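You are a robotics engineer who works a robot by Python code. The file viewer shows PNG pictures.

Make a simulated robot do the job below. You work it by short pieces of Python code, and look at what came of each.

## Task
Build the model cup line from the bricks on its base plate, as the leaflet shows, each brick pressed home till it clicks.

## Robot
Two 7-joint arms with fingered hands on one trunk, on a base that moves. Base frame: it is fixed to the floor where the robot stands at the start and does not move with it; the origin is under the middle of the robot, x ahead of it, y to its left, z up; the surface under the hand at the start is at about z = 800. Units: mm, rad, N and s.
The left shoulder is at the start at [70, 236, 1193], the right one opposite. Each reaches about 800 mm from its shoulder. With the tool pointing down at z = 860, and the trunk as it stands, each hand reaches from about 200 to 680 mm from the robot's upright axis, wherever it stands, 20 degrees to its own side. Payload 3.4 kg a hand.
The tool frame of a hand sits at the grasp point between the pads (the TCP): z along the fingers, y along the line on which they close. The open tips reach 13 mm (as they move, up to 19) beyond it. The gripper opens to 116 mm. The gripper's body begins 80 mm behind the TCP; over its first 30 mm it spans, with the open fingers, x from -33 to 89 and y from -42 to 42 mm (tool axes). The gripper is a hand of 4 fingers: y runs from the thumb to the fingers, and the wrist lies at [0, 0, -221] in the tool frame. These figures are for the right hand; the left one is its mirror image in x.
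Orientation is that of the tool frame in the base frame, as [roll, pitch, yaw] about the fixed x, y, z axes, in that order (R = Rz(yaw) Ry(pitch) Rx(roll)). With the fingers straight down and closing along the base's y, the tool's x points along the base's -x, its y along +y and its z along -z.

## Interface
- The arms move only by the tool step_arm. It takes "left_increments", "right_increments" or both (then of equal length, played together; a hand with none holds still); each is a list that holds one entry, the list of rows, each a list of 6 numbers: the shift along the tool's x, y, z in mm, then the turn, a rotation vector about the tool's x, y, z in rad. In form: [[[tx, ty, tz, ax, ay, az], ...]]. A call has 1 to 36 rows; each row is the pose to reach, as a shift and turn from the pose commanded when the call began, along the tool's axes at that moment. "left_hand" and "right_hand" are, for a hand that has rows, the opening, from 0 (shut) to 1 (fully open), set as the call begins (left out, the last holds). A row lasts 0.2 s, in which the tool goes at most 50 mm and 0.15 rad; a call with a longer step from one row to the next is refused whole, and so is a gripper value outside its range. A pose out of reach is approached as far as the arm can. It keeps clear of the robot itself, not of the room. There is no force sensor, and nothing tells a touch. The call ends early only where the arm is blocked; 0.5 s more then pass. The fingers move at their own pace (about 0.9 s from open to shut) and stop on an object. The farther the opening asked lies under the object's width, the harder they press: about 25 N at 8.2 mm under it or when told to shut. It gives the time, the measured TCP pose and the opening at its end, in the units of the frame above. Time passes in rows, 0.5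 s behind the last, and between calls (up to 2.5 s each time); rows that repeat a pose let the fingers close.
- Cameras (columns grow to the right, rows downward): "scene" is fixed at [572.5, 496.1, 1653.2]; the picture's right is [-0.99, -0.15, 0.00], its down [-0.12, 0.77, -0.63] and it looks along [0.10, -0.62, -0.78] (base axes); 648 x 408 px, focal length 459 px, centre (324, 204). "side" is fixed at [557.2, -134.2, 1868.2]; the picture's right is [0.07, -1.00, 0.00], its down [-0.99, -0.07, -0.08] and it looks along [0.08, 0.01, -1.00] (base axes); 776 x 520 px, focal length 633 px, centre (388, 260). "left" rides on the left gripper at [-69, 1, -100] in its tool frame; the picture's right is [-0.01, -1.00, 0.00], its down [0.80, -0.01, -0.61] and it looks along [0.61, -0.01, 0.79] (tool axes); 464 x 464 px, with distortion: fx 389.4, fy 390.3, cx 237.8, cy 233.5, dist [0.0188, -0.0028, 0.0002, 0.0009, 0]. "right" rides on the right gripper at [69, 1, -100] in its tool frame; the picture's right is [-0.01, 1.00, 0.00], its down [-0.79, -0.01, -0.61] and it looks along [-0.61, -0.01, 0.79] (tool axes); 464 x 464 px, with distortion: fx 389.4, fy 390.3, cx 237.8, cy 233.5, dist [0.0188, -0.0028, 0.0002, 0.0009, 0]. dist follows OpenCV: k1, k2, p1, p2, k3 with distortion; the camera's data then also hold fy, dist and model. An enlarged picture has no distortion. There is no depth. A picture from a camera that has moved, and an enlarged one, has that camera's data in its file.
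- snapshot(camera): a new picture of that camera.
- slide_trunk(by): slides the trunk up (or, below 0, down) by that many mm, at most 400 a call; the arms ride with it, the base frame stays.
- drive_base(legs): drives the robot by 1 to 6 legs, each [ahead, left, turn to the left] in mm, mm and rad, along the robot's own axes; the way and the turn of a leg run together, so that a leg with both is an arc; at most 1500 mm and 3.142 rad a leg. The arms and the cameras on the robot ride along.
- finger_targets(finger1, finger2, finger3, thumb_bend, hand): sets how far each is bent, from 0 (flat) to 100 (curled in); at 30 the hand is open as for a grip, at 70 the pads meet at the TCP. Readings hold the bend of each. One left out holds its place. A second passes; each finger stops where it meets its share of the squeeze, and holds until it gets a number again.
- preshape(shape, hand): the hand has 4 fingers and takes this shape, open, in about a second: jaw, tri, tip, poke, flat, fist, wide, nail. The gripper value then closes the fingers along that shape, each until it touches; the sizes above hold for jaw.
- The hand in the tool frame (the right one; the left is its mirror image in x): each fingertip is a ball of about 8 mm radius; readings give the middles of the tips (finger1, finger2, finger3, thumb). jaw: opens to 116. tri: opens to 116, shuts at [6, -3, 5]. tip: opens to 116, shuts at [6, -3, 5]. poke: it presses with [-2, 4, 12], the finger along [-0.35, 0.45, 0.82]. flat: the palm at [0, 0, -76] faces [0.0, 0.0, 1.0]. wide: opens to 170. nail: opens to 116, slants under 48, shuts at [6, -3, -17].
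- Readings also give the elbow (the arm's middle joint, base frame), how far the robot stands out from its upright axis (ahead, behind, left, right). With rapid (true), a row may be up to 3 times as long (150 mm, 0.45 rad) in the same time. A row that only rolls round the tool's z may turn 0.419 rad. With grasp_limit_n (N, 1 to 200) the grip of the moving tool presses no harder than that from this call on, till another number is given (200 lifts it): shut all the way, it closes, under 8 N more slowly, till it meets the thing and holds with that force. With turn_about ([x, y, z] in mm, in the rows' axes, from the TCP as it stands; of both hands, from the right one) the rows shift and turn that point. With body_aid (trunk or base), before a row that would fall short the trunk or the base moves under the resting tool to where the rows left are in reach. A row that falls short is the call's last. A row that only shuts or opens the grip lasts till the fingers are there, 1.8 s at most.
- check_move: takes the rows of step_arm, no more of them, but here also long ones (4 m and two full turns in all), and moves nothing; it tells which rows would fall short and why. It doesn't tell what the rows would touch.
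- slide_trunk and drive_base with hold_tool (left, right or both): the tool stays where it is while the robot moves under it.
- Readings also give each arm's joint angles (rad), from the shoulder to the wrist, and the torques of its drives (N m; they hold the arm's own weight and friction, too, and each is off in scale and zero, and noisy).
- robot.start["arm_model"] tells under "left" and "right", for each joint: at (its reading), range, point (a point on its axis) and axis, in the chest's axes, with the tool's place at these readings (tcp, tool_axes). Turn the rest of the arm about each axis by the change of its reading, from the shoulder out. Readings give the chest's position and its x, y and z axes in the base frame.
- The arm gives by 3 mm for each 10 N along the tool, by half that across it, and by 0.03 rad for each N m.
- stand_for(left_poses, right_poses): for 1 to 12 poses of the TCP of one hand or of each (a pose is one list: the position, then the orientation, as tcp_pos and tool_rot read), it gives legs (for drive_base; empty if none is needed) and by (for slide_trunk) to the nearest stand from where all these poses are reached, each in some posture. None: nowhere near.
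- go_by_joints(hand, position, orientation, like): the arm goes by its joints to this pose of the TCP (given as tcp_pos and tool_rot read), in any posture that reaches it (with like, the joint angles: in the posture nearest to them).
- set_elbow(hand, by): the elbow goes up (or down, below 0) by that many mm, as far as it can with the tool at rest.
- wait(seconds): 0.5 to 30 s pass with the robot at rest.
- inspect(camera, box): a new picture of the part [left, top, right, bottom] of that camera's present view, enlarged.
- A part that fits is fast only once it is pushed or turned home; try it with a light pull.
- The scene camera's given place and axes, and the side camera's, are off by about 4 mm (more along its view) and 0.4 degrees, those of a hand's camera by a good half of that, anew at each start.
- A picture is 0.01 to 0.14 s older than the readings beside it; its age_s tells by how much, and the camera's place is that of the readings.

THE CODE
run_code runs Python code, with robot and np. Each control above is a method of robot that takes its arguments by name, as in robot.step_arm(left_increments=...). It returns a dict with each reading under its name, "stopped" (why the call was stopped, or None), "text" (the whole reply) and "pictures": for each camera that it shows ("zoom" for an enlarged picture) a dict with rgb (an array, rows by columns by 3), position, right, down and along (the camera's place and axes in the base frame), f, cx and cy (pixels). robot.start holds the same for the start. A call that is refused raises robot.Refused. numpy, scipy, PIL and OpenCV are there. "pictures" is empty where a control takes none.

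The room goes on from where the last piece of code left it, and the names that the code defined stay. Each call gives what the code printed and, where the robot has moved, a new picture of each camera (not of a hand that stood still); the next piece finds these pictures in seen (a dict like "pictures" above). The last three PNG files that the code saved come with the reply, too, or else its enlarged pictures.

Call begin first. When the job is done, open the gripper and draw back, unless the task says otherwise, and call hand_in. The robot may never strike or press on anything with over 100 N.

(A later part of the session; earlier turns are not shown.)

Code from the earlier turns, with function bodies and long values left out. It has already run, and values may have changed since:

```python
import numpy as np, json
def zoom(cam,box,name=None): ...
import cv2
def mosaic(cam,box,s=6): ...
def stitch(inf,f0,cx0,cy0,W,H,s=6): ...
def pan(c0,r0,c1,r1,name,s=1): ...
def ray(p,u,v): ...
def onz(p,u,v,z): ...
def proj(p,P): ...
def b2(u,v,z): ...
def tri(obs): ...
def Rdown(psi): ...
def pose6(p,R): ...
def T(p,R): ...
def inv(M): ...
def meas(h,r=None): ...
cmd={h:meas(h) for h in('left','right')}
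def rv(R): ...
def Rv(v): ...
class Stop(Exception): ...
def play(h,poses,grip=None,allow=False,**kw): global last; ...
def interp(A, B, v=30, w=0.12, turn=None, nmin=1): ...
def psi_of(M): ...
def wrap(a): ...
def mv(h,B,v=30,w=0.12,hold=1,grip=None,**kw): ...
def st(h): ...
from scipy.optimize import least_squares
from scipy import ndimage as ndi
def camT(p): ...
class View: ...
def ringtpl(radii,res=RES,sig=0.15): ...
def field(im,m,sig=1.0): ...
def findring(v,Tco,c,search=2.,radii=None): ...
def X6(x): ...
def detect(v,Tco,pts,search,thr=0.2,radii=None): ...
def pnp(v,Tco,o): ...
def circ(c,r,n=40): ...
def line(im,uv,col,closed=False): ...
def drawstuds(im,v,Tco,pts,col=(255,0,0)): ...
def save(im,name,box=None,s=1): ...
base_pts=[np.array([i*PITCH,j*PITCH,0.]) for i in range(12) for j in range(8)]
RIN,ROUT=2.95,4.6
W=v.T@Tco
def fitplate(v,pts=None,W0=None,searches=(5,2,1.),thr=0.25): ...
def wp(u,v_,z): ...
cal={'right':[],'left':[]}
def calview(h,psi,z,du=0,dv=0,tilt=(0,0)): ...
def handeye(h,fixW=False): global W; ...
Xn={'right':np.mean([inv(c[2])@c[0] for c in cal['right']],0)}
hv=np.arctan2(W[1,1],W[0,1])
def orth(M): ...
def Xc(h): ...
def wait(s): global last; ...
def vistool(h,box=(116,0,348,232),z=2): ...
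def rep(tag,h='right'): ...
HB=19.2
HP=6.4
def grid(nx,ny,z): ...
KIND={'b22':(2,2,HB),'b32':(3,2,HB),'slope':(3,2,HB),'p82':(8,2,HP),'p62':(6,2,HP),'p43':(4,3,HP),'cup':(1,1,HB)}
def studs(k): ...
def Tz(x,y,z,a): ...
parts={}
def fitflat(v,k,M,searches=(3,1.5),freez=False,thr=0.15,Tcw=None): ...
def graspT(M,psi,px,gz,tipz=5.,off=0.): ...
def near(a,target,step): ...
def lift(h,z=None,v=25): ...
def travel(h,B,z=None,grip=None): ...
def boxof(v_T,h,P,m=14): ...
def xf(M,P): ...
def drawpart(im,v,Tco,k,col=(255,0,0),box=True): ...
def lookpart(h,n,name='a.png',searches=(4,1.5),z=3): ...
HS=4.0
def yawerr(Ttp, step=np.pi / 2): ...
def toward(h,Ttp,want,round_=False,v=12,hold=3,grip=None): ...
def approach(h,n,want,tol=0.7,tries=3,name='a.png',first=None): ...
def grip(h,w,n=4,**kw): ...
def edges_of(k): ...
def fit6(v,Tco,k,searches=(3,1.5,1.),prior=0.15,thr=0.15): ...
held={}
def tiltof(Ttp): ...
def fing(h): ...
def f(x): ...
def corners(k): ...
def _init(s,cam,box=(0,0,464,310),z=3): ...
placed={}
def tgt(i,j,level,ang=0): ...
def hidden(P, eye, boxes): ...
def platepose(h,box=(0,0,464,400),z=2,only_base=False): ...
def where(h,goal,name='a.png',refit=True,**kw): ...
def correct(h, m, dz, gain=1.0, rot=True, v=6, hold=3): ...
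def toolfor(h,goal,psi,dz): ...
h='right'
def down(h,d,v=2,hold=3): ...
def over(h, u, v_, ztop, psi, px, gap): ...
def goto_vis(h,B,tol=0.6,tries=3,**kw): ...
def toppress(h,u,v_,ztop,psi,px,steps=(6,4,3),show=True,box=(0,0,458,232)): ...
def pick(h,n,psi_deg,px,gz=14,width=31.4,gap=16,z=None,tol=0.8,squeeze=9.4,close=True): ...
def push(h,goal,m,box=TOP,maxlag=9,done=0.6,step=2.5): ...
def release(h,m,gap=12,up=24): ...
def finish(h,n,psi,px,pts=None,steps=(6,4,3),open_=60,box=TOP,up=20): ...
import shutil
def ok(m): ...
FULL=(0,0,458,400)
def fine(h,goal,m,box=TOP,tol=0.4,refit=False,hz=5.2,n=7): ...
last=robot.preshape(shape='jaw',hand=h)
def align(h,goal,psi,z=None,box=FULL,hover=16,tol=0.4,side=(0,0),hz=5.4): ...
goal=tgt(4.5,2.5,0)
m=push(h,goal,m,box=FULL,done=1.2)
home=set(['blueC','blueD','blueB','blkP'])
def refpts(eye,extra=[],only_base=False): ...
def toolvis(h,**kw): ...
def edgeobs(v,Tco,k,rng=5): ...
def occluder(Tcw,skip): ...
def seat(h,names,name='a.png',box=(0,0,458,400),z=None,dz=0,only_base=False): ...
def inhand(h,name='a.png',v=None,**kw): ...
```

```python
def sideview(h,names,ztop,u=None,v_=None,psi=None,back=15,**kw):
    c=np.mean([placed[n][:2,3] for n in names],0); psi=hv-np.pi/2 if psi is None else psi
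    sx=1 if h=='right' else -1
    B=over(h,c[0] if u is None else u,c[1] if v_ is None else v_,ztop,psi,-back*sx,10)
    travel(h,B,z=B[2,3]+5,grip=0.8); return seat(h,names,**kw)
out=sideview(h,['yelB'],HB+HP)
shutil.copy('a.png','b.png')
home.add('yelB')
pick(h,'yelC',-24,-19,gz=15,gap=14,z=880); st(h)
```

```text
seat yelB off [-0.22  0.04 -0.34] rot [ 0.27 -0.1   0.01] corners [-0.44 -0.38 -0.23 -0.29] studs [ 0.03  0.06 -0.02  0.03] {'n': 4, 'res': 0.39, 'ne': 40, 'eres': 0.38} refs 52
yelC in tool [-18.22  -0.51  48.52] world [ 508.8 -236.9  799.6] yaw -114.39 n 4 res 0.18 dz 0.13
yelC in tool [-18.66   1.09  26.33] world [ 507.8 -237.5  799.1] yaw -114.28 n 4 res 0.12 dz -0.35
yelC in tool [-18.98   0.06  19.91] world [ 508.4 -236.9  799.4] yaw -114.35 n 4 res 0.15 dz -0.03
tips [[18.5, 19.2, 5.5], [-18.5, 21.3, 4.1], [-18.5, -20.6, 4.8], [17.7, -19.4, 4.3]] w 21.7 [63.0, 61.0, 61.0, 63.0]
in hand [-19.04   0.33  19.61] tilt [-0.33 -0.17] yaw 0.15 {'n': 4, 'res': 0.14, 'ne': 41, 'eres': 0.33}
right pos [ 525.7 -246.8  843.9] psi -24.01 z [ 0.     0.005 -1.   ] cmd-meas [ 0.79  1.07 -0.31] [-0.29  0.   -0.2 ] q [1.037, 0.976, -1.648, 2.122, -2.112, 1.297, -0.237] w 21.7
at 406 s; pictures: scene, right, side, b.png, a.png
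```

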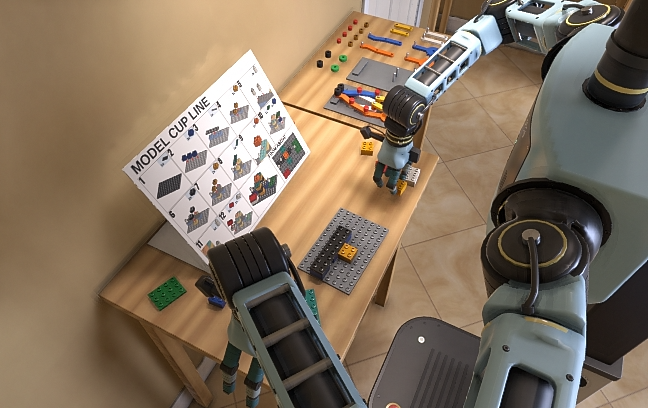

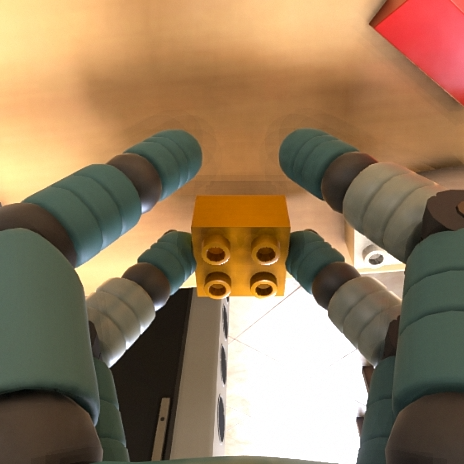

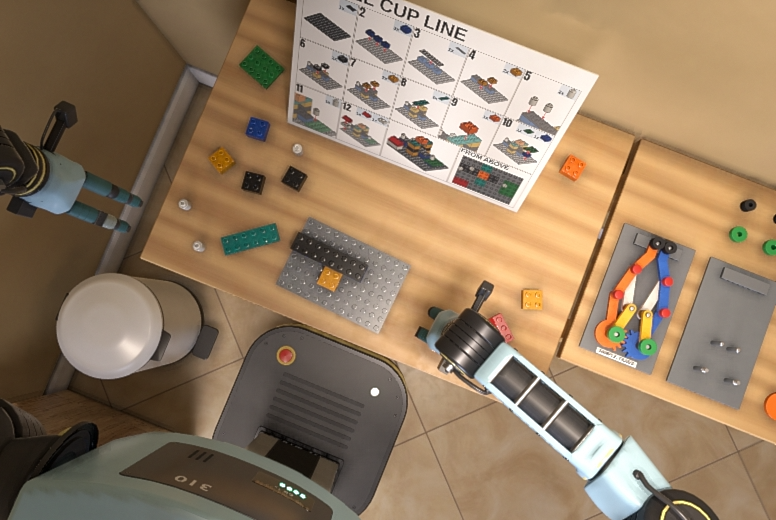

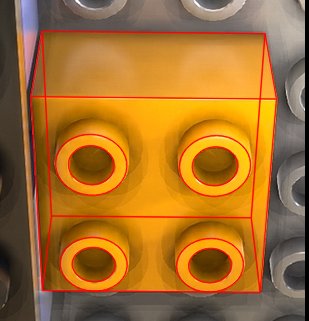

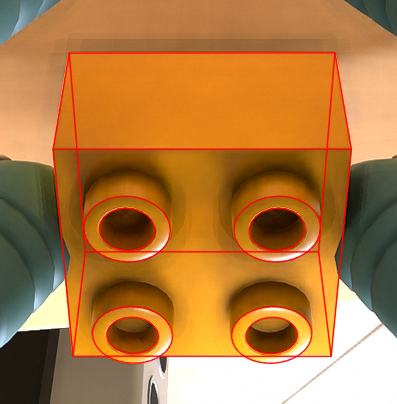

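```python
goal=tgt(4.5,6.5,0)
g2=T([0,3.5,0],np.eye(3))@goal
travel(h,toolfor(h,g2,hv,33),z=875)
m=where(h,g2,box=(0,0,458,458),name='b.png'); correct(h,m,8); m=where(h,goal,box=(0,0,458,458),name='a.png',refit=False)
```

```text
in hand [-18.81   0.53  19.61] tilt [-0.37  0.18] yaw 0.15 {'n': 4, 'res': 0.26, 'ne': 41, 'eres': 0.4}
  off uvz [ 3.27 -1.21 32.85] rot [-0.07  0.47  1.22] refs 29 0.16 vis-cmd [-2.29 -2.03 -0.18]
  off uvz [-0.96  2.76  8.72] rot [-0.12 -0.05 -0.03] refs 31 0.14 vis-cmd [-2.64 -0.84  0.52]
at 412 s; pictures: scene, right, side, b.png, a.png
```

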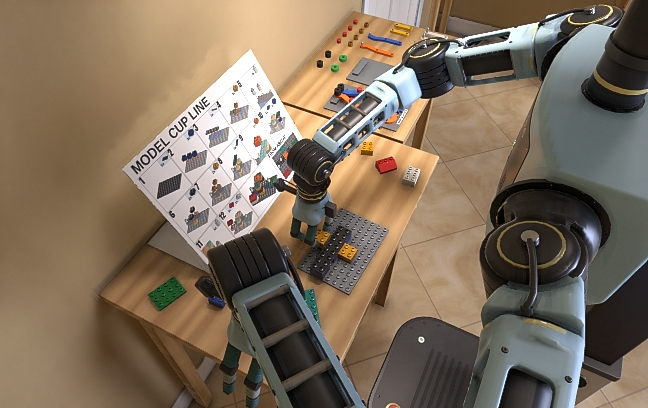

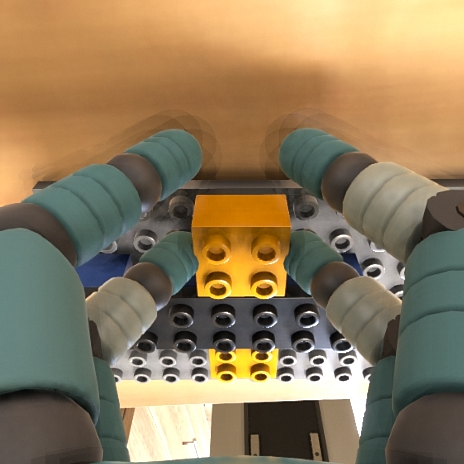

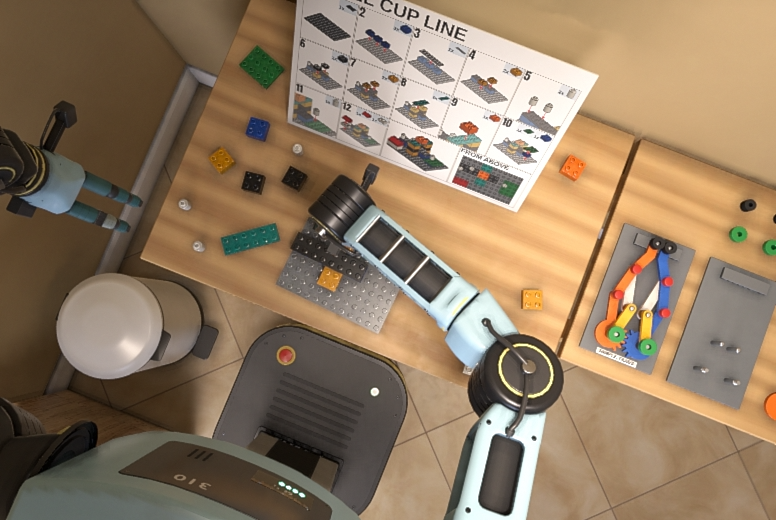

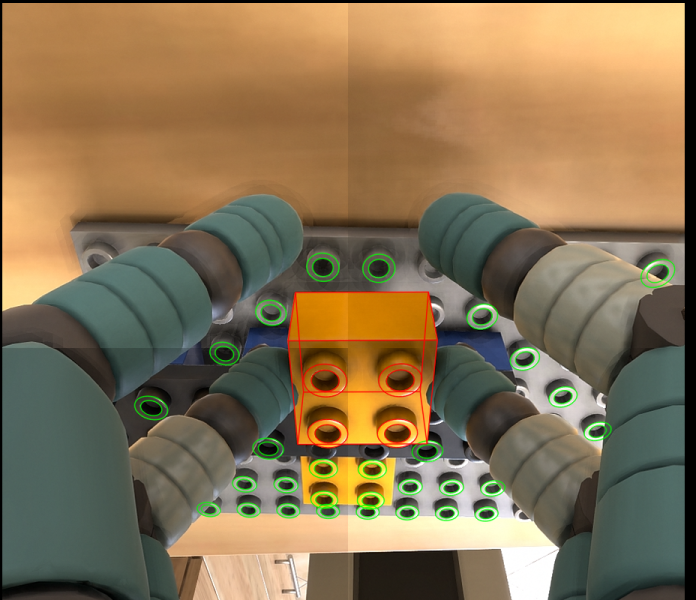

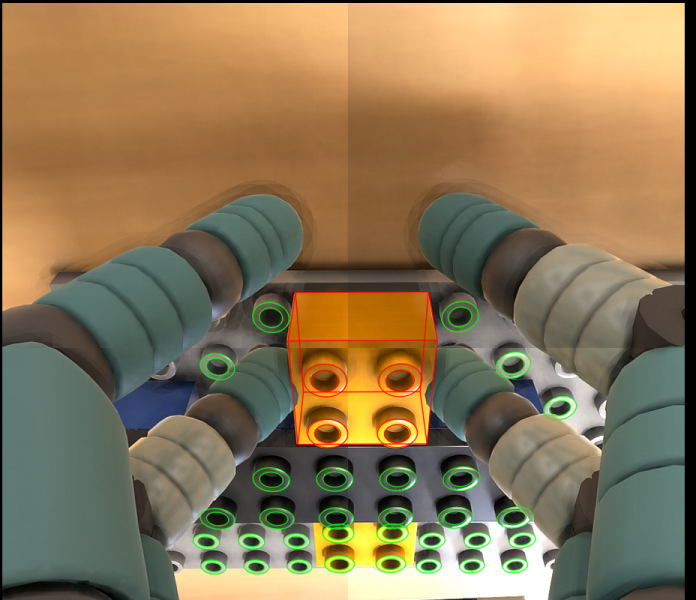

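```python
LOW=(0,180,458,412)
m=fine(h,goal,m,box=LOW,hz=5.4)
m=push(h,goal,m,box=LOW,done=1.2)
if ok(m):
    release(h,m); out=finish(h,'yelC',hv,-19,box=(0,130,458,400)); out=sideview(h,['yelC'],HB+HP)
```

```text
off uvz [-0.35  0.65  4.67] rot [ 0.25  0.11 -0.02] refs 31 0.18 vis-cmd [-2.45 -0.74 -0.14]
  off uvz [0.62 0.11 5.29] rot [-0.24 -0.17 -0.05] refs 31 0.21 vis-cmd [-2.69 -1.39 -0.32]
  off uvz [-0.69  0.46  5.96] rot [ 0.13  0.01 -0.04] refs 31 0.18 vis-cmd [-2.03 -0.71  0.27]
  off uvz [ 0.2  -0.42  4.96] rot [ 0.14  0.02 -0.04] refs 31 0.22 vis-cmd [-2.74 -0.91 -0.13]
  off uvz [-0.29 -0.33  5.37] rot [ 0.13  0.02 -0.04] refs 31 0.16 vis-cmd [-2.86 -0.5  -0.11]
in hand [-18.74   0.5   19.15] tilt [ 0.04 -0.19] yaw 0.07 {'n': 4, 'res': 0.38, 'ne': 42, 'eres': 0.49}
  off uvz [ 0.03 -0.    3.32] rot [-0.32 -0.38 -0.04] refs 31 0.18 vis-cmd [-2.74 -0.94  0.14]
in hand [-18.78   0.44  18.84] tilt [ 0.03 -0.03] yaw 0.05 {'n': 4, 'res': 0.45, 'ne': 43, 'eres': 0.53}
  off uvz [ 0.05 -0.02  2.93] rot [-0.52 -0.1  -0.02] refs 31 0.18 vis-cmd [-2.7  -1.1   1.87]
in hand [-18.38   0.4   18.49] tilt [-1.12 -0.03] yaw 0.07 {'n': 4, 'res': 0.51, 'ne': 43, 'eres': 0.36}
  off uvz [0.04 0.02 2.59] rot [ 0.48 -0.02 -0.03] refs 31 0.20 vis-cmd [-3.01 -1.03  3.64]
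in hand [-18.09   0.4   18.5 ] tilt [-1.89 -0.07] yaw 0.07 {'n': 4, 'res': 0.47, 'ne': 43, 'eres': 0.36}
  off uvz [0.04 0.1  0.44] rot [ 1.29 -0.04 -0.02] refs 30 0.17 vis-cmd [-3.22 -0.96  4.02]
  press: tcp [ 0.02 -1.51  0.21] lag 5.49 tips [[-18.4, 2.9, 4.3], [-18.7, -5.0, 4.6]]
  press: tcp [-0.03 -1.73 -0.34] lag 8.93 tips [[-19.0, 3.2, 3.1], [-18.7, -5.0, 4.6]]
  press: tcp [-0.09 -1.98 -0.78] lag 11.49 tips [[-19.0, 3.2, 3.1], [-18.7, -5.0, 4.6]]
  seat yelC off [-0.06 -0.43 -0.36] rot [-0.29  0.23 -0.1 ] corners [-0.22 -0.35 -0.51 -0.38] studs [-0.01  0.04  0.04  0.11] {'n': 4, 'res': 0.39, 'ne': 42, 'eres': 0.57} refs 46
  seat yelC off [-0.23 -0.08 -0.41] rot [-0.08 -0.09 -0.01] corners [-0.41 -0.36 -0.41 -0.46] studs [-0.01 -0.02 -0.03 -0.09] {'n': 4, 'res': 0.39, 'ne': 42, 'eres': 0.48} refs 39
at 442 s; pictures: scene, right, side, a.png
```

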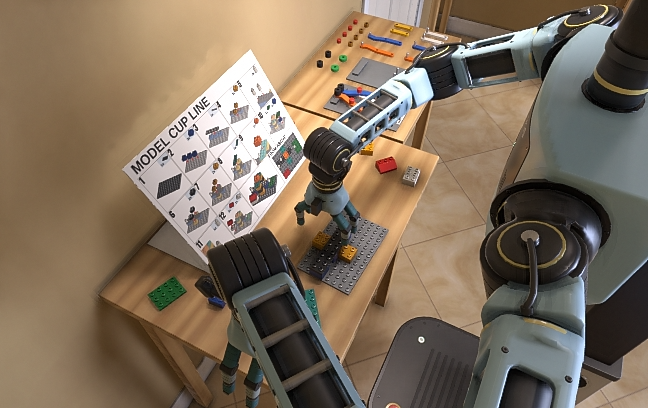

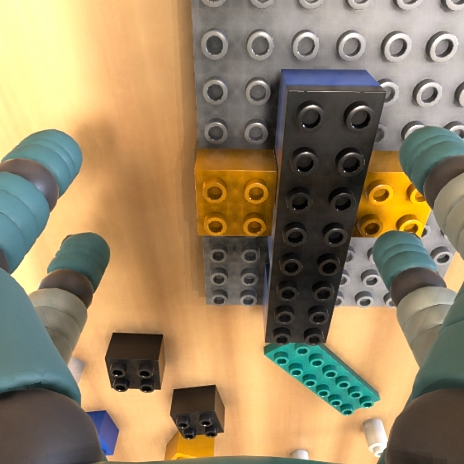

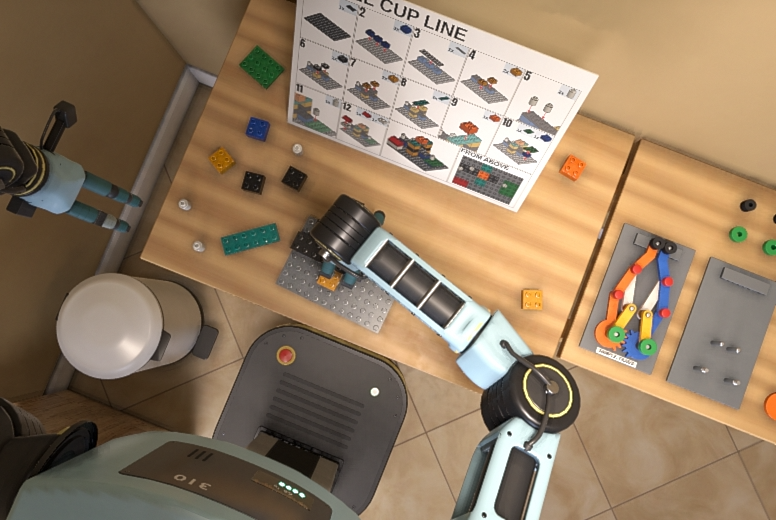

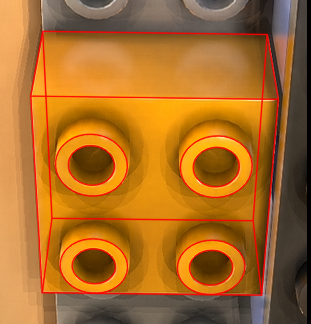

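```python
home.add('yelC')
RPARK=T([590,-360,980],Rdown(hv-np.pi/2)); LPARK=T([690,270,1000],Rdown(hv+np.pi))
travel('right',RPARK,z=900)
h='left'
mv(h,T([660,100,960],Rdown(hv+np.pi)))
def calview(h,psi,z,du=0,dv=0,tilt=(0,0)):
    R=Rdown(hv+psi)@Rv([tilt[0],tilt[1],0])
    sx=1 if h=='right' else -1
    p=wp(88+du,56+dv,z)+Rdown(hv+psi)[:,0]*sx*z*0.35
    mv(h,T(p,R),hold=4)
    v=View(h,(0,0,458,458),z=2)
    Tco,o,res=fitplate(v,refpts((inv(W)@v.T)[:3,3]),thr=0.3); cal[h].append((v.Trep,Tco,v.tcp,len(o)))
    Wm=v.T@Tco
    print(len(o),np.median(res).round(2),(Wm@[88,56,0,1])[:3].round(2),np.degrees(rv(Wm[:3,:3])).round(2),'cmd-meas',(cmd[h][:3,3]-v.tcp[:3,3]).round(1),last[h+'_joint angles'][6])
    return v
P_=np.pi
for a in [(P_,90),(P_,62),(P_+0.8,65),(P_+1.57,65),(P_+1.57,80,-20,10,(0.2,0)),(P_+2.2,65),(P_+0.6,85,0,0,(0,-0.3)),(P_-0.8,65),(P_-1.57,65),(P_-1.2,80,0,0,(-0.2,0.1)),(P_,75,-20,0,(0.25,0))]:
    v=calview(h,*a)
handeye('left',fixW=True)
Xn['left']=orth(np.mean([inv(c[2])@c[0] for c in cal['left']],0)); print(Xn['left'])
save(v.im,'a.png',s=0.6)
```

```text
88 0.19 [616.97 -62.31 810.62] [   0.09   -0.04 -112.02] cmd-meas [ 1.4 -4.   0.2] -0.241
81 0.22 [616.95 -61.89 811.27] [   0.13   -0.06 -111.95] cmd-meas [ 3.8 -4.4 -0.6] -0.225
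70 0.14 [613.6  -60.01 811.36] [   0.08    0.04 -112.  ] cmd-meas [ 0.9 -2.   0. ] 0.527
73 0.16 [611.22 -60.57 810.02] [  -0.      0.08 -112.01] cmd-meas [ 0.8 -0.5  0.2] 1.262
84 0.12 [610.92 -60.63 811.11] [   0.1     0.02 -111.92] cmd-meas [ 1.2 -3.1 -0.4] 1.319
72 0.13 [609.94 -61.41 810.73] [  -0.07    0.11 -112.01] cmd-meas [ 2.1 -0.5 -0.6] 1.888
3 0.0 [613.46 -63.37 828.94] [ -13.83   18.15 -107.33] cmd-meas [ 1.2  0.3 -1.7] 0.557
76 0.21 [616.12 -64.35 811.29] [   0.07    0.   -111.99] cmd-meas [ 2.6 -2.8  0.9] -0.929
82 0.21 [615.15 -65.68 809.88] [   0.05   -0.14 -112.01] cmd-meas [ 1.4 -0.2 -1.5] -1.627
77 0.19 [615.98 -66.58 810.73] [  -0.03   -0.06 -111.98] cmd-meas [ 0.6 -1.9 -0.5] -1.136
80 0.17 [616.24 -62.   809.86] [   0.09   -0.06 -111.89] cmd-meas [ 1.2 -1.8 -0.4] -0.339
[[  0.07  -3.07  -0.13   1.44   1.13   0.07]
 [  0.    -3.8   -0.79   1.44   1.17   0.  ]
 [  1.18  -1.56  -0.94   0.18   1.81   0.05]
 [ -0.65   0.24   0.44  -1.1    1.42   0.06]
 [ -0.8    0.72  -1.12  -0.84   1.42  -0.29]
 [ -2.74  -0.37  -0.24  -1.75   0.47   0.06]
 [-21.45   7.34 -12.22  -4.91 -16.93  -2.96]
 [ -0.5   -5.53  -0.78   1.74  -0.25   0.05]
 [ -3.35  -6.41   0.58   1.13  -1.35   0.06]
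 [ -2.25  -4.94  -0.4    1.8   -0.84   0.26]
 [  0.42  -3.36   0.1    1.33   0.8   -0.37]]
[ -1.329   6.795   3.947   0.026   0.028  -0.007 611.108 -66.098 809.847  -1.931]
sd [0.155 0.155 0.151 0.    0.    0.    0.    0.    0.    0.   ]
[[  -0.009    0.795    0.607  -69.354]
 [  -1.      -0.007   -0.005    0.206]
 [   0.001   -0.607    0.795 -100.475]
 [   0.       0.       0.       1.   ]]
at 478 s; pictures: scene, right, left, side, a.png
```

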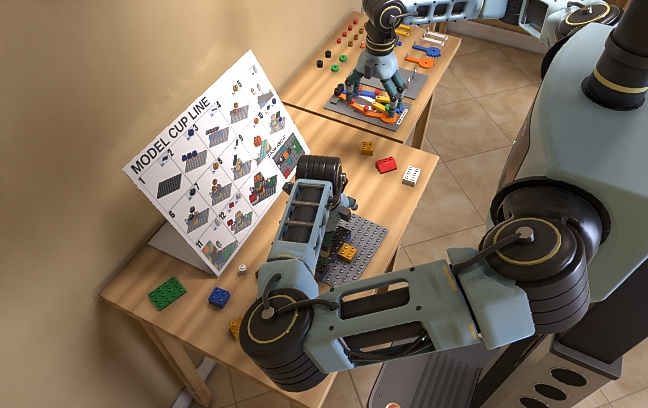

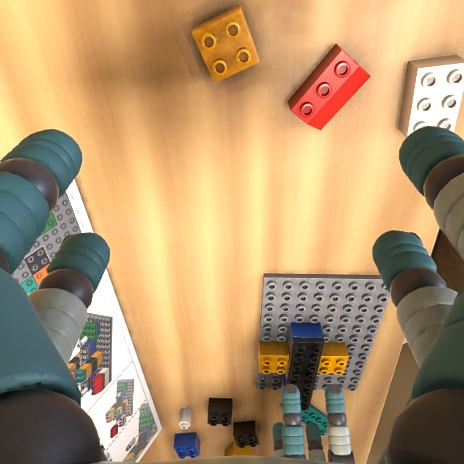

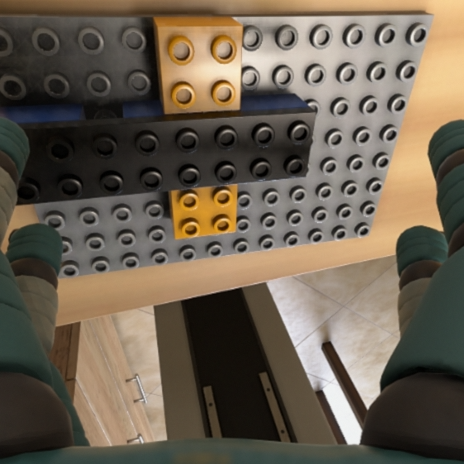

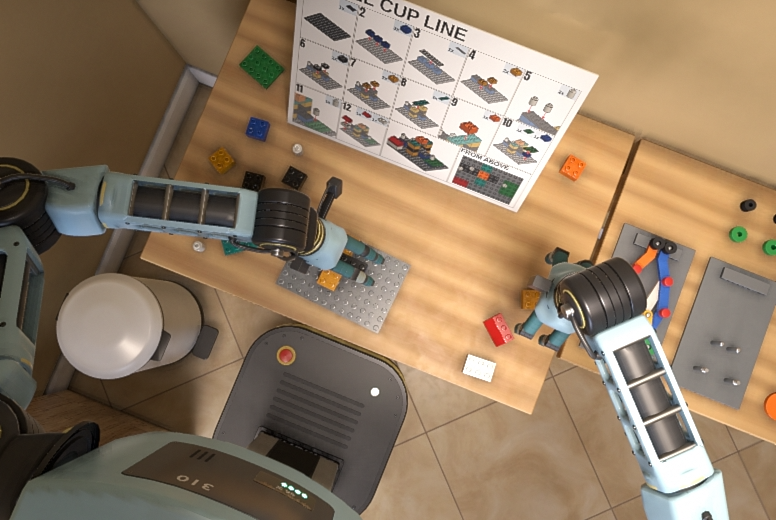

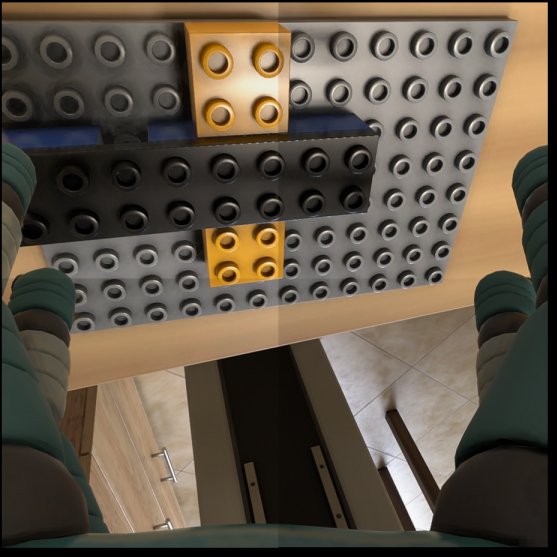

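```python
cal['left']=[c for c in cal['left'] if c[3]>30]
W_start=W.copy()
handeye('left')
W[2,3]=W_start[2,3] if abs(W[2,3]-W_start[2,3])<1.5 else W[2,3]
hv=np.arctan2(W[1,1],W[0,1]); print(W,np.degrees(hv))
Xn['left']=orth(np.mean([inv(c[2])@c[0] for c in cal['left']],0)); print(Xn['left'])
```

```text
[[-0.63  0.51  0.16  0.01  0.01  0.04]
 [-0.63  0.02 -0.5   0.01  0.05 -0.03]
 [ 0.53 -0.09 -0.58 -0.    0.01  0.02]
 [ 0.23  0.16  0.77  0.02 -0.01  0.03]
 [ 0.56  0.3  -0.89  0.04  0.07 -0.04]
 [-0.05 -0.56  0.04 -0.   -0.04  0.03]
 [ 0.42 -0.18 -0.48 -0.07 -0.02  0.01]
 [-0.2  -1.    0.92  0.    0.08  0.03]
 [-0.32  0.63  0.3   0.03 -0.03 -0.01]
 [ 0.09  0.21  0.25  0.01 -0.01 -0.07]]
[  2.293   1.276   1.939  -0.001   0.002  -0.002 613.15  -63.523 810.101  -1.952]
sd [0.3   0.814 0.994 0.    0.002 0.002 0.184 0.175 1.273 0.003]
[[ -0.372   0.928   0.    593.89 ]
 [ -0.928  -0.372   0.     38.991]
 [  0.      0.      1.    809.847]
 [  0.      0.      0.      1.   ]] -21.83034580537727
[[  -0.009    0.795    0.607  -69.349]
 [  -1.      -0.007   -0.005    0.121]
 [   0.001   -0.607    0.795 -100.499]
 [   0.       0.       0.       1.   ]]
at 478 s; pictures: none, as the robot has not moved
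```

```python
def updW(v,g=1.):
    global W,hv
    Tc=v.T.copy(); Tc[:3,3]=(v.T[:3,3]+(v.tcp@Xc(v.cam))[:3,3])/2
    Wm=Tc@v.Tco; c=np.array([88,56,0.]); d=xf(Wm,c)-xf(W,c); a=wrap(psi_of(Wm)-psi_of(W))
    if np.hypot(*d[:2])>1.5 or abs(a)>0.004:
        print('  plate moved by',d[:2].round(1),np.degrees(a).round(2))
        p=xf(W,c)+g*np.r_[d[:2],0]; W=Tz(*p,psi_of(W)+g*a)@T(-c,np.eye(3)); hv=np.arctan2(W[1,1],W[0,1])
h='left'; held['left']=None
pick(h,'cupC',248,19,gz=14.5,width=15.6,gap=14,z=890,close=False,tol=0.6); st(h)
Ttp=held[h]['T']
bx=boxof(Xc(h),h,xf(Ttp,corners('cup')),10); v=View(h,bx,6); im=v.im.copy(); drawpart(im,v,inv(Xc(h))@Ttp,'cup'); save(im,'a.png',np.array(bx)*6+[-30,-30,30,30])
```

```text
cupC in tool [19.59 -1.48 46.86] world [643.9 179.6 799.4] yaw 0.0 n 1 res 0.0 dz nan
cupC in tool [20.26 -0.87 26.19] world [643.9 180.2 799.4] yaw 0.0 n 1 res 0.0 dz nan
cupC in tool [18.23 -0.14 19.78] world [643.9 179.7 799.4] yaw 0.0 n 1 res 0.0 dz nan
cupC in tool [18.15  0.82 19.1 ] world [643.9 179.4 799.4] yaw 0.0 n 1 res 0.0 dz nan
cupC in tool [19.07  0.01 19.16] world [643.9 180.1 799.4] yaw 0.0 n 1 res 0.0 dz nan
left pos [650.9 199.3 818.5] psi -112.01 z [ 0.002 -0.001 -1.   ] cmd-meas [ 1.   -2.25  0.52] [0.03 0.08 0.01] q [0.798, 1.279, -1.494, 2.133, -2.15, 1.145, 0.908] w 28.7
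at 488 s; pictures: scene, left, side, a.png
```

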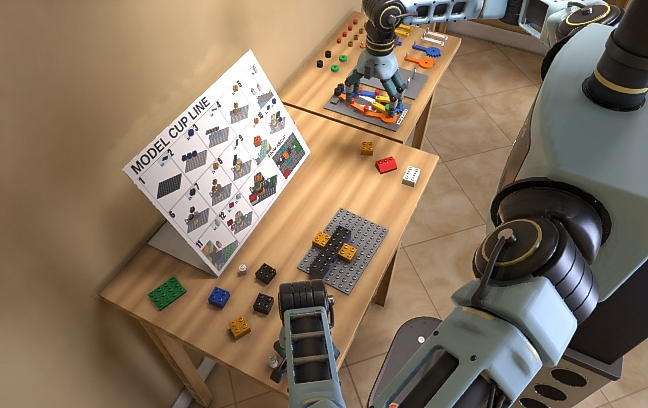

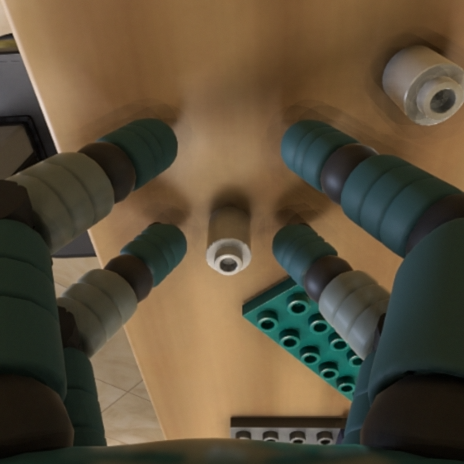

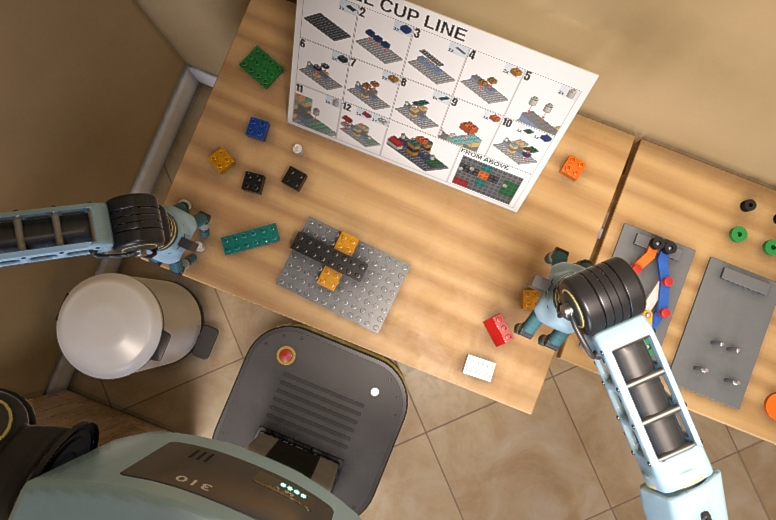

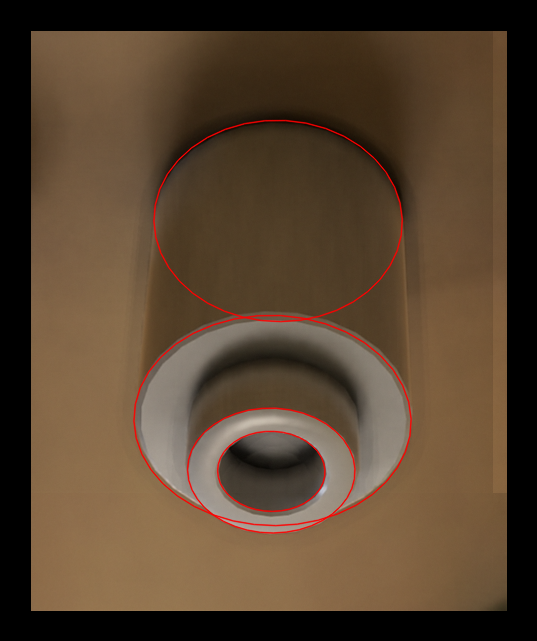

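```python
def drawball(im,v,h,c,r=8.,col=(0,255,255)):
    Pc=xf(inv(Xc(h)),c); d=np.linalg.norm(Pc); a=Pc/d; e1=np.cross(a,[0,1,0]); e1/=np.linalg.norm(e1); e2=np.cross(a,e1)
    t=np.linspace(0,2*np.pi,50)[:,None]; line(im,v.pc(Pc*(1-r*r/d/d)+r*np.sqrt(1-r*r/d/d)*(np.cos(t)*e1+np.sin(t)*e2)),col)
v=View(h,(110,100,342,332),2); im=v.im.copy()
y=last['left_gripper_width']/2+8
for c in [(-19,y,5),(-19,-y,5),(19,y,5),(19,-y,5)]: drawball(im,v,h,np.array(c))
drawpart(im,v,inv(Xc(h))@Ttp,'cup'); save(im,'a.png',(220,200,684,664),1.6); fing(h)
v=View('right',(0,50,458,282),2); im=v.im.copy(); y=last['right_gripper_width']/2+8
for c in [(-19,y,5),(-19,-y,5),(19,y,5),(19,-y,5)]: drawball(im,v,'right',np.array(c))
save(im,'b.png',(0,200,928,564),1.2); fing('right')
```

```text
tips [[-19.2, 22.7, 4.7], [19.0, 23.3, 5.2], [19.5, -22.6, 4.9], [-18.4, -23.5, 5.5]] w 28.7 [60.0, 60.0, 60.0, 60.0]
tips [[19.1, 53.9, 4.4], [-18.8, 54.3, 5.5], [-19.0, -53.8, 4.6], [18.8, -55.0, 4.9]] w 93.5 [38.0, 38.0, 38.0, 38.0]
at 488 s; pictures: a.png, b.png
```

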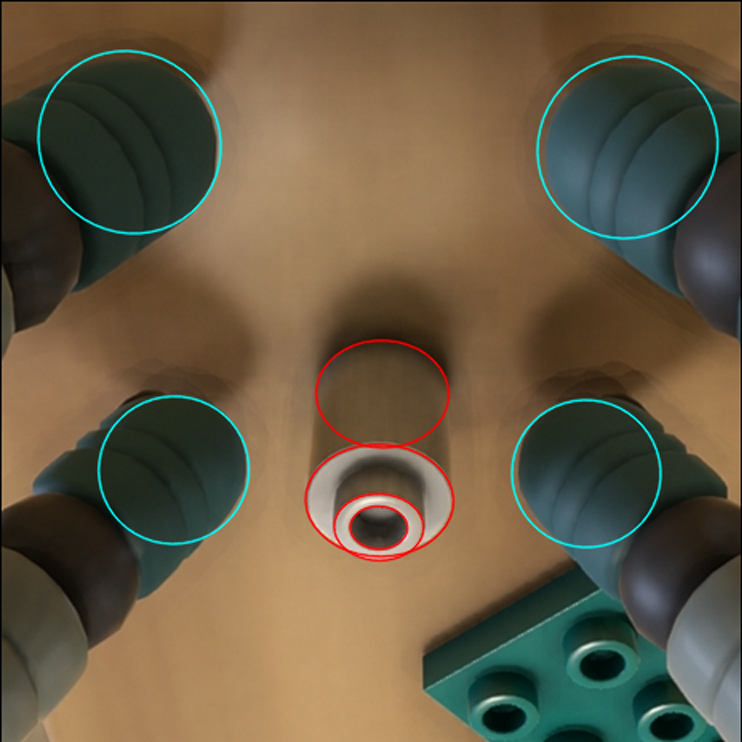

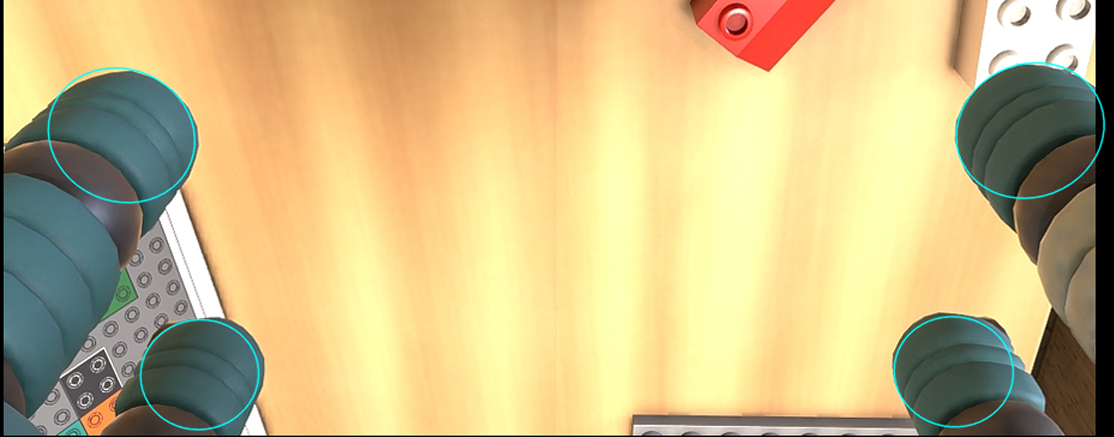

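```python
_edge_box=edgeobs
RC=7.7
def edgeobs(v,Tco,k,rng=5):
    if k!='cup': return _edge_box(v,Tco,k,rng)
    if not hasattr(v,'L'): v.L=ndi.gaussian_filter(np.log(v.im.astype(np.float32)+12),(0.8,0.8,0))
    cam=inv(Tco)[:3,3]; a0=np.arctan2(cam[1],cam[0]); S=[]
    def arc(r,z,angs):
        for a in np.radians(angs)+a0: S.append((np.array([r*np.cos(a),r*np.sin(a),z]),np.array([-np.sin(a),np.cos(a),0])))
    arc(RC-0.1,0.1,np.arange(-70,71,10))
    arc(7.35,HB,np.r_[np.arange(-130,131,10)])
    arc(RIN,HB+HS,np.arange(0,360,20)); arc(ROUT,HB+HS,np.arange(0,360,20))
    b=np.arccos(RC/np.hypot(*cam[:2]))
    for sg in(1,-1):
        for z in np.arange(1.5,8,1.5): S.append((np.array([RC*np.cos(a0+sg*b),RC*np.sin(a0+sg*b),z]),np.array([0,0,1.])))
    out=[]
    for P,t in S:
        u=v.p(Tco,P); tn=v.p(Tco,P+t*0.1)-u; tn/=np.linalg.norm(tn); nn=np.array([-tn[1],tn[0]])
        s=np.arange(-rng-1,rng+1.01,0.5); q=u+s[:,None,None]*nn+np.arange(-2,3,2)[None,:,None]*tn
        if q.min()<0 or q[...,0].max()>v.im.shape[1]-1 or q[...,1].max()>v.im.shape[0]-1: continue
        if not v.mask[q[...,1].astype(int),q[...,0].astype(int)].all(): continue
        pr=cv2.remap(v.L,q[...,0].astype(np.float32),q[...,1].astype(np.float32),cv2.INTER_LINEAR).mean(1)
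        g=np.linalg.norm(pr[2:]-pr[:-2],axis=1); s=s[1:-1]; i=g.argmax()
        if g[i]<0.04 or i==0 or i==len(g)-1: continue
        w=np.clip(g-0.4*g[i],0,None)*(abs(s-s[i])<=2.5)
        out.append((P,u+nn*(w@s/w.sum()),nn))
    return out
def cupfit(h,Ttp,name='a.png',zsd=0.3,v=None):
    bx=boxof(Xc(h),h,xf(Ttp,np.r_[corners('cup'),[[0,0,HB+HS]]]),6); v=v or View(h,bx,5)
    I=inv(Xc(h)); M=Ttp.copy()
    q,sc=findring(v,I@M,studs('cup')[0],2.5)
    if q is not None and sc>0.2: M=M@T(q-studs('cup')[0],np.eye(3))
    c=T([0,0,HB],np.eye(3))
    for rng in (14,9,6,4):
        e=edgeobs(v,I@M,'cup',rng); EP,EU,EN=[np.array([a[i] for a in e]) for i in range(3)]
        g=lambda x:M@c@X6(np.r_[x,0])@inv(c)
        s=least_squares(lambda x:np.r_[((v.p(I@g(x),EP)-EU)*EN).sum(1)/2,(g(x)[2,3]-Ttp[2,3])/zsd,x[3:]/0.2],np.zeros(5),loss='soft_l1',x_scale=[1,1,1,.05,.05])
        M=g(s.x)
    info=dict(ne=len(e),eres=round(float(np.median(abs(s.fun[:-3]))*2),2))
    if name:
        im=v.im.copy(); drawpart(im,v,I@M,'cup')
        for u in EU: cv2.circle(im,tuple(np.round(u).astype(int)),1,(0,255,0),-1)
        save(im,name,np.array(bx)*5+[-20,-20,20,20],1.3)
    return M,info
_inhand_box=inhand
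def inhand(h,name='a.png',v=None,**kw):
    H=held[h]
    if parts[H['n']]['k']!='cup': return _inhand_box(h,name,v,**kw)
    H['T'],info=cupfit(h,H['T'],name,**kw)
    print('in hand',H['T'][:3,3].round(2),'tilt',tiltof(H['T']),info)
M,info=cupfit(h,Ttp,None,zsd=5); print('free',M[:3,3],tiltof(M),info)
inhand(h,'b.png')
grip(h,20,2); grip(h,8,6); fing(h); inhand(h,None)
lift(h,cmd[h][2,3]+20,v=6); wait(1); inhand(h)
M,info=cupfit(h,held[h]['T'],None,zsd=5); print('free',M[:3,3],tiltof(M),info)
```

```text
free [18.049 -0.082 17.686] [-0.61 -0.  ] {'ne': 86, 'eres': 0.51}
in hand [18.22 -0.09 17.95] tilt [-0.48  0.05] {'ne': 86, 'eres': 0.6}
tips [[-19.3, 4.3, 1.3], [18.4, 12.7, 3.4], [19.8, -12.9, 4.0], [-18.6, -7.3, 2.5]] w 11.5 [73.0, 67.0, 67.0, 67.0]
in hand [18.3  -0.25 17.33] tilt [-0.38 -0.04] {'ne': 82, 'eres': 0.66}
in hand [18.38 -0.22 17.38] tilt [-0.45 -0.17] {'ne': 83, 'eres': 0.74}
free [18.39  -0.211 17.411] [-0.42 -0.2 ] {'ne': 82, 'eres': 0.74}
at 493 s; pictures: scene, left, side, b.png, a.png
```

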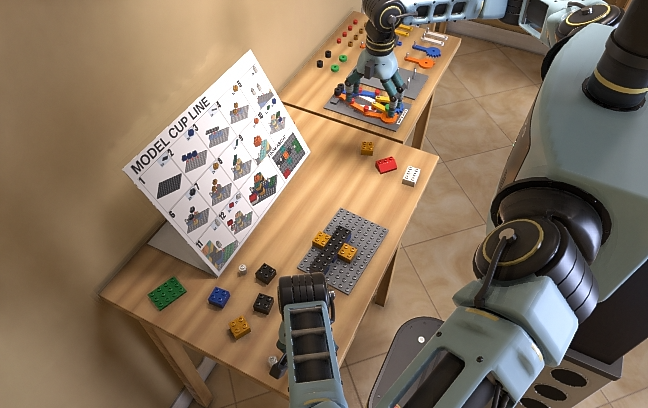

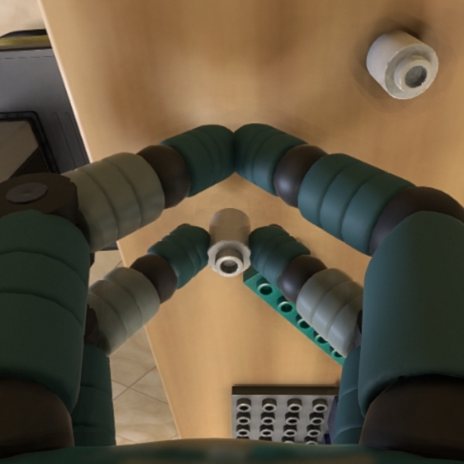

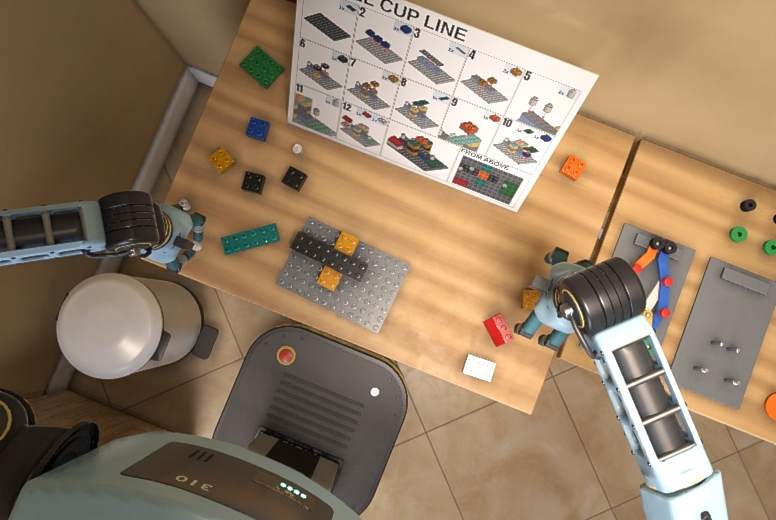

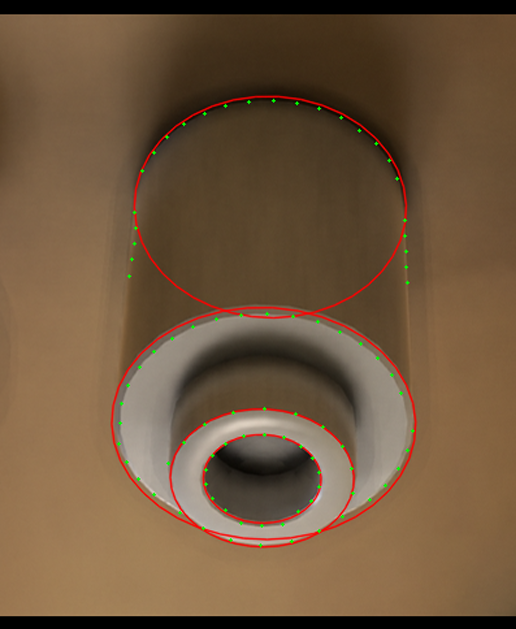

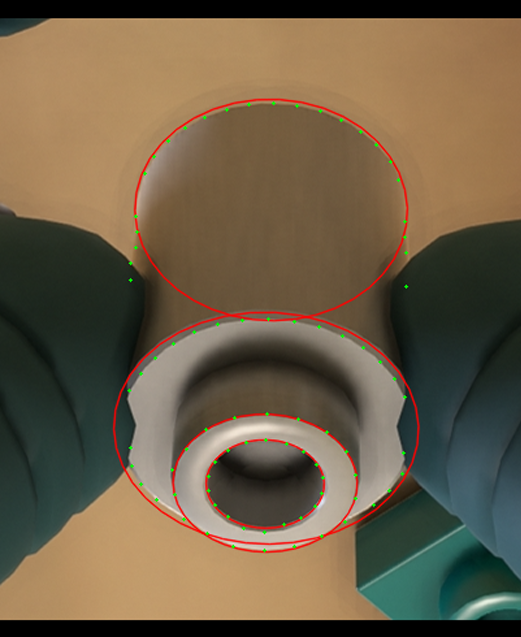

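```python
def campose_fixedrot(h,box,z=3):
    v=View(h,box,z); Tco=inv(v.T)@W; pts=refpts(inv(Tco)[:3,3])
    for s_ in (4,1.5,1.):
        o=detect(v,Tco,pts,s_,0.33); P=np.array([a[0] for a in o]);U=np.array([a[1] for a in o])
        s=least_squares(lambda x:(v.p(Tco@Tz(*x),P)-U).ravel(),np.zeros(4),loss='cauchy',f_scale=0.5,x_scale=[1,1,1,.01]); Tco=Tco@Tz(*s.x)
    print(len(o),np.median(abs(s.fun)).round(2),'cam z',(W@inv(Tco))[2,3].round(2),'reading',v.T[2,3].round(2),(v.tcp@Xc(h))[2,3].round(2),'cmd',(cmd[h]@Xc(h))[2,3].round(2))
    return W@inv(Tco),v
B=cmd[h].copy(); B[:3,3]=[700,175,850]; mv(h,B,v=15,hold=4)
Twc,v=campose_fixedrot(h,(160,300,315,450))
vB=View(h,boxof(Twc,h,xf(parts['cupB']['M'],corners('cup')),12),5)
M,o,res=fitflat(vB,'cup',parts['cupB']['M'],(4,1.5),Tcw=inv(Twc)); print(M[:3,3])
Tt=Xc(h)@inv(Twc)@M; print('table-based',Tt[:3,3])
M2,info=cupfit(h,Tt,'a.png',zsd=5,v=vB); print('free',M2[:3,3],tiltof(M2),info)
```

```text
21 0.04 cam z 949.34 reading 948.34 949.63 cmd 949.73
[711.434 211.216 799.447]
table-based [-36.965   0.137  50.155]
free [-37.662   0.087  46.771] [-0.14 -0.03] {'ne': 80, 'eres': 0.78}
at 495 s; pictures: scene, left, side, a.png
```

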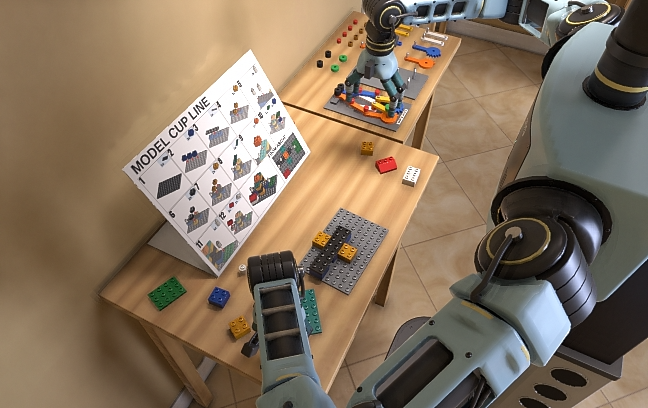

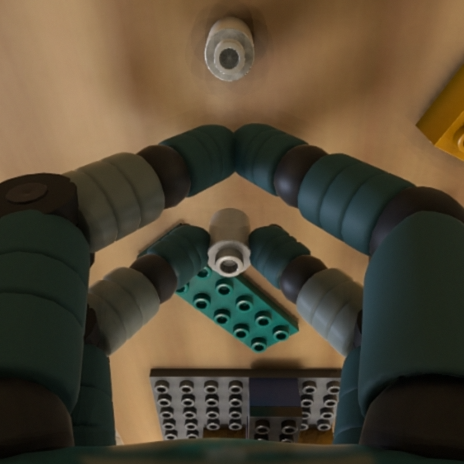

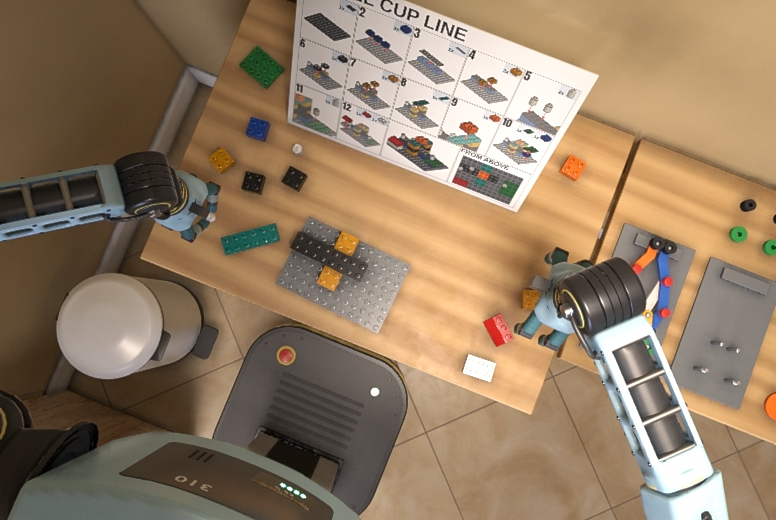

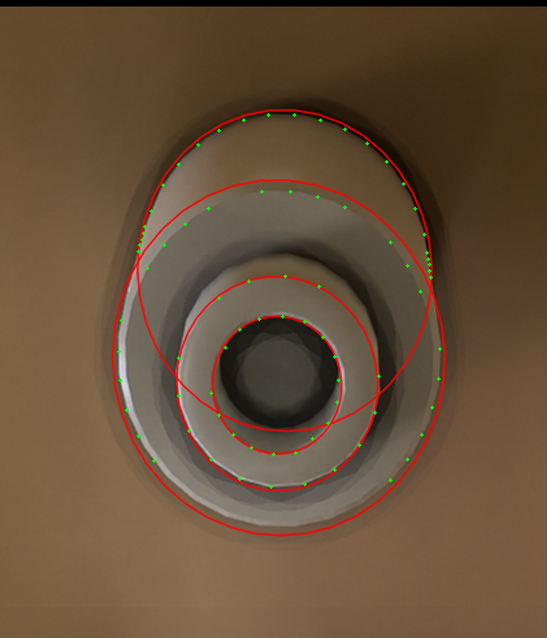

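```python
import inspect as _insp
def edgeobs(v,Tco,k,rng=5):
    if k!='cup': return _edge_box(v,Tco,k,rng)
    if not hasattr(v,'L'): v.L=ndi.gaussian_filter(np.log(v.im.astype(np.float32)+12),(0.8,0.8,0))
    cam=inv(Tco)[:3,3]; a0=np.arctan2(cam[1],cam[0]); S=[]; RC=7.8
    def arc(r,z,angs):
        for a in np.radians(angs)+a0: S.append((np.array([r*np.cos(a),r*np.sin(a),z]),np.array([-np.sin(a),np.cos(a),0])))
    arc(7.7,0.2,np.arange(-70,71,10))
    arc(7.5,HB,np.r_[np.arange(-70,71,10),-130,-120,120,130])
    arc(3.0,HB+HS,np.arange(0,360,20)); arc(4.68,HB+HS,np.arange(0,360,20))
    b=np.arccos(RC/np.hypot(*cam[:2]))
    for sg in(1,-1):
        for z in np.arange(1.5,5,1.5): S.append((np.array([RC*np.cos(a0+sg*b),RC*np.sin(a0+sg*b),z]),np.array([0,0,1.])))
    out=[]
    for P,t in S:
        u=v.p(Tco,P); tn=v.p(Tco,P+t*0.1)-u; tn/=np.linalg.norm(tn); nn=np.array([-tn[1],tn[0]])
        s=np.arange(-rng-1,rng+1.01,0.5); q=u+s[:,None,None]*nn+np.arange(-2,3,2)[None,:,None]*tn
        if q.min()<0 or q[...,0].max()>v.im.shape[1]-1 or q[...,1].max()>v.im.shape[0]-1: continue
        if not v.mask[q[...,1].astype(int),q[...,0].astype(int)].all(): continue
        pr=cv2.remap(v.L,q[...,0].astype(np.float32),q[...,1].astype(np.float32),cv2.INTER_LINEAR).mean(1)
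        g=np.linalg.norm(pr[2:]-pr[:-2],axis=1); s=s[1:-1]; i=g.argmax()
        if g[i]<0.04 or i==0 or i==len(g)-1: continue
        w=np.clip(g-0.4*g[i],0,None)*(abs(s-s[i])<=2.5)
        out.append((P,u+nn*(w@s/w.sum()),nn))
    return out
M2,info=cupfit(h,Tt,None,zsd=5,v=vB); print('free B',M2[:3,3],info)
M2,info=cupfit(h,held[h]['T'],None,zsd=5); print('free held',M2[:3,3],tiltof(M2),info)
held[h]['T']=M2; held[h]['T'][2,3]=np.clip(M2[2,3],18.5,19.3); inhand(h,None,zsd=0.05)
parts['cupB']['M']=M
goal=tgt(2,5,HB+HP); psiL=hv-np.pi/2
travel(h,toolfor(h,goal,psiL,16),z=875); st(h)
m=where(h,goal,box=(0,100,458,458)); updW(m['v'])
```

```text
free B [-37.165   0.127  49.72 ] {'ne': 69, 'eres': 0.67}
free held [19.127 -0.205 18.566] [ 0.32 -0.11] {'ne': 74, 'eres': 0.52}
in hand [19.15 -0.18 18.57] tilt [ 0.29 -0.18] {'ne': 76, 'eres': 0.54}
left pos [659.7   0.5 864.8] psi -112.01 z [ 0.001 -0.006 -1.   ] cmd-meas [ 3.48 -3.01  1.12] [-0.01 -0.03  0.18] q [0.993, 0.632, -1.463, 1.885, -2.089, 1.484, 1.185] w 11.5
in hand [19.02 -0.28 18.54] tilt [ 0.37 -0.02] {'ne': 60, 'eres': 0.68}
  off uvz [-1.57 -4.58 15.28] rot [0.12 0.19 0.  ] refs 45 0.15 vis-cmd [-3.77  3.03 -0.72]
at 499 s; pictures: scene, left, side, a.png
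```

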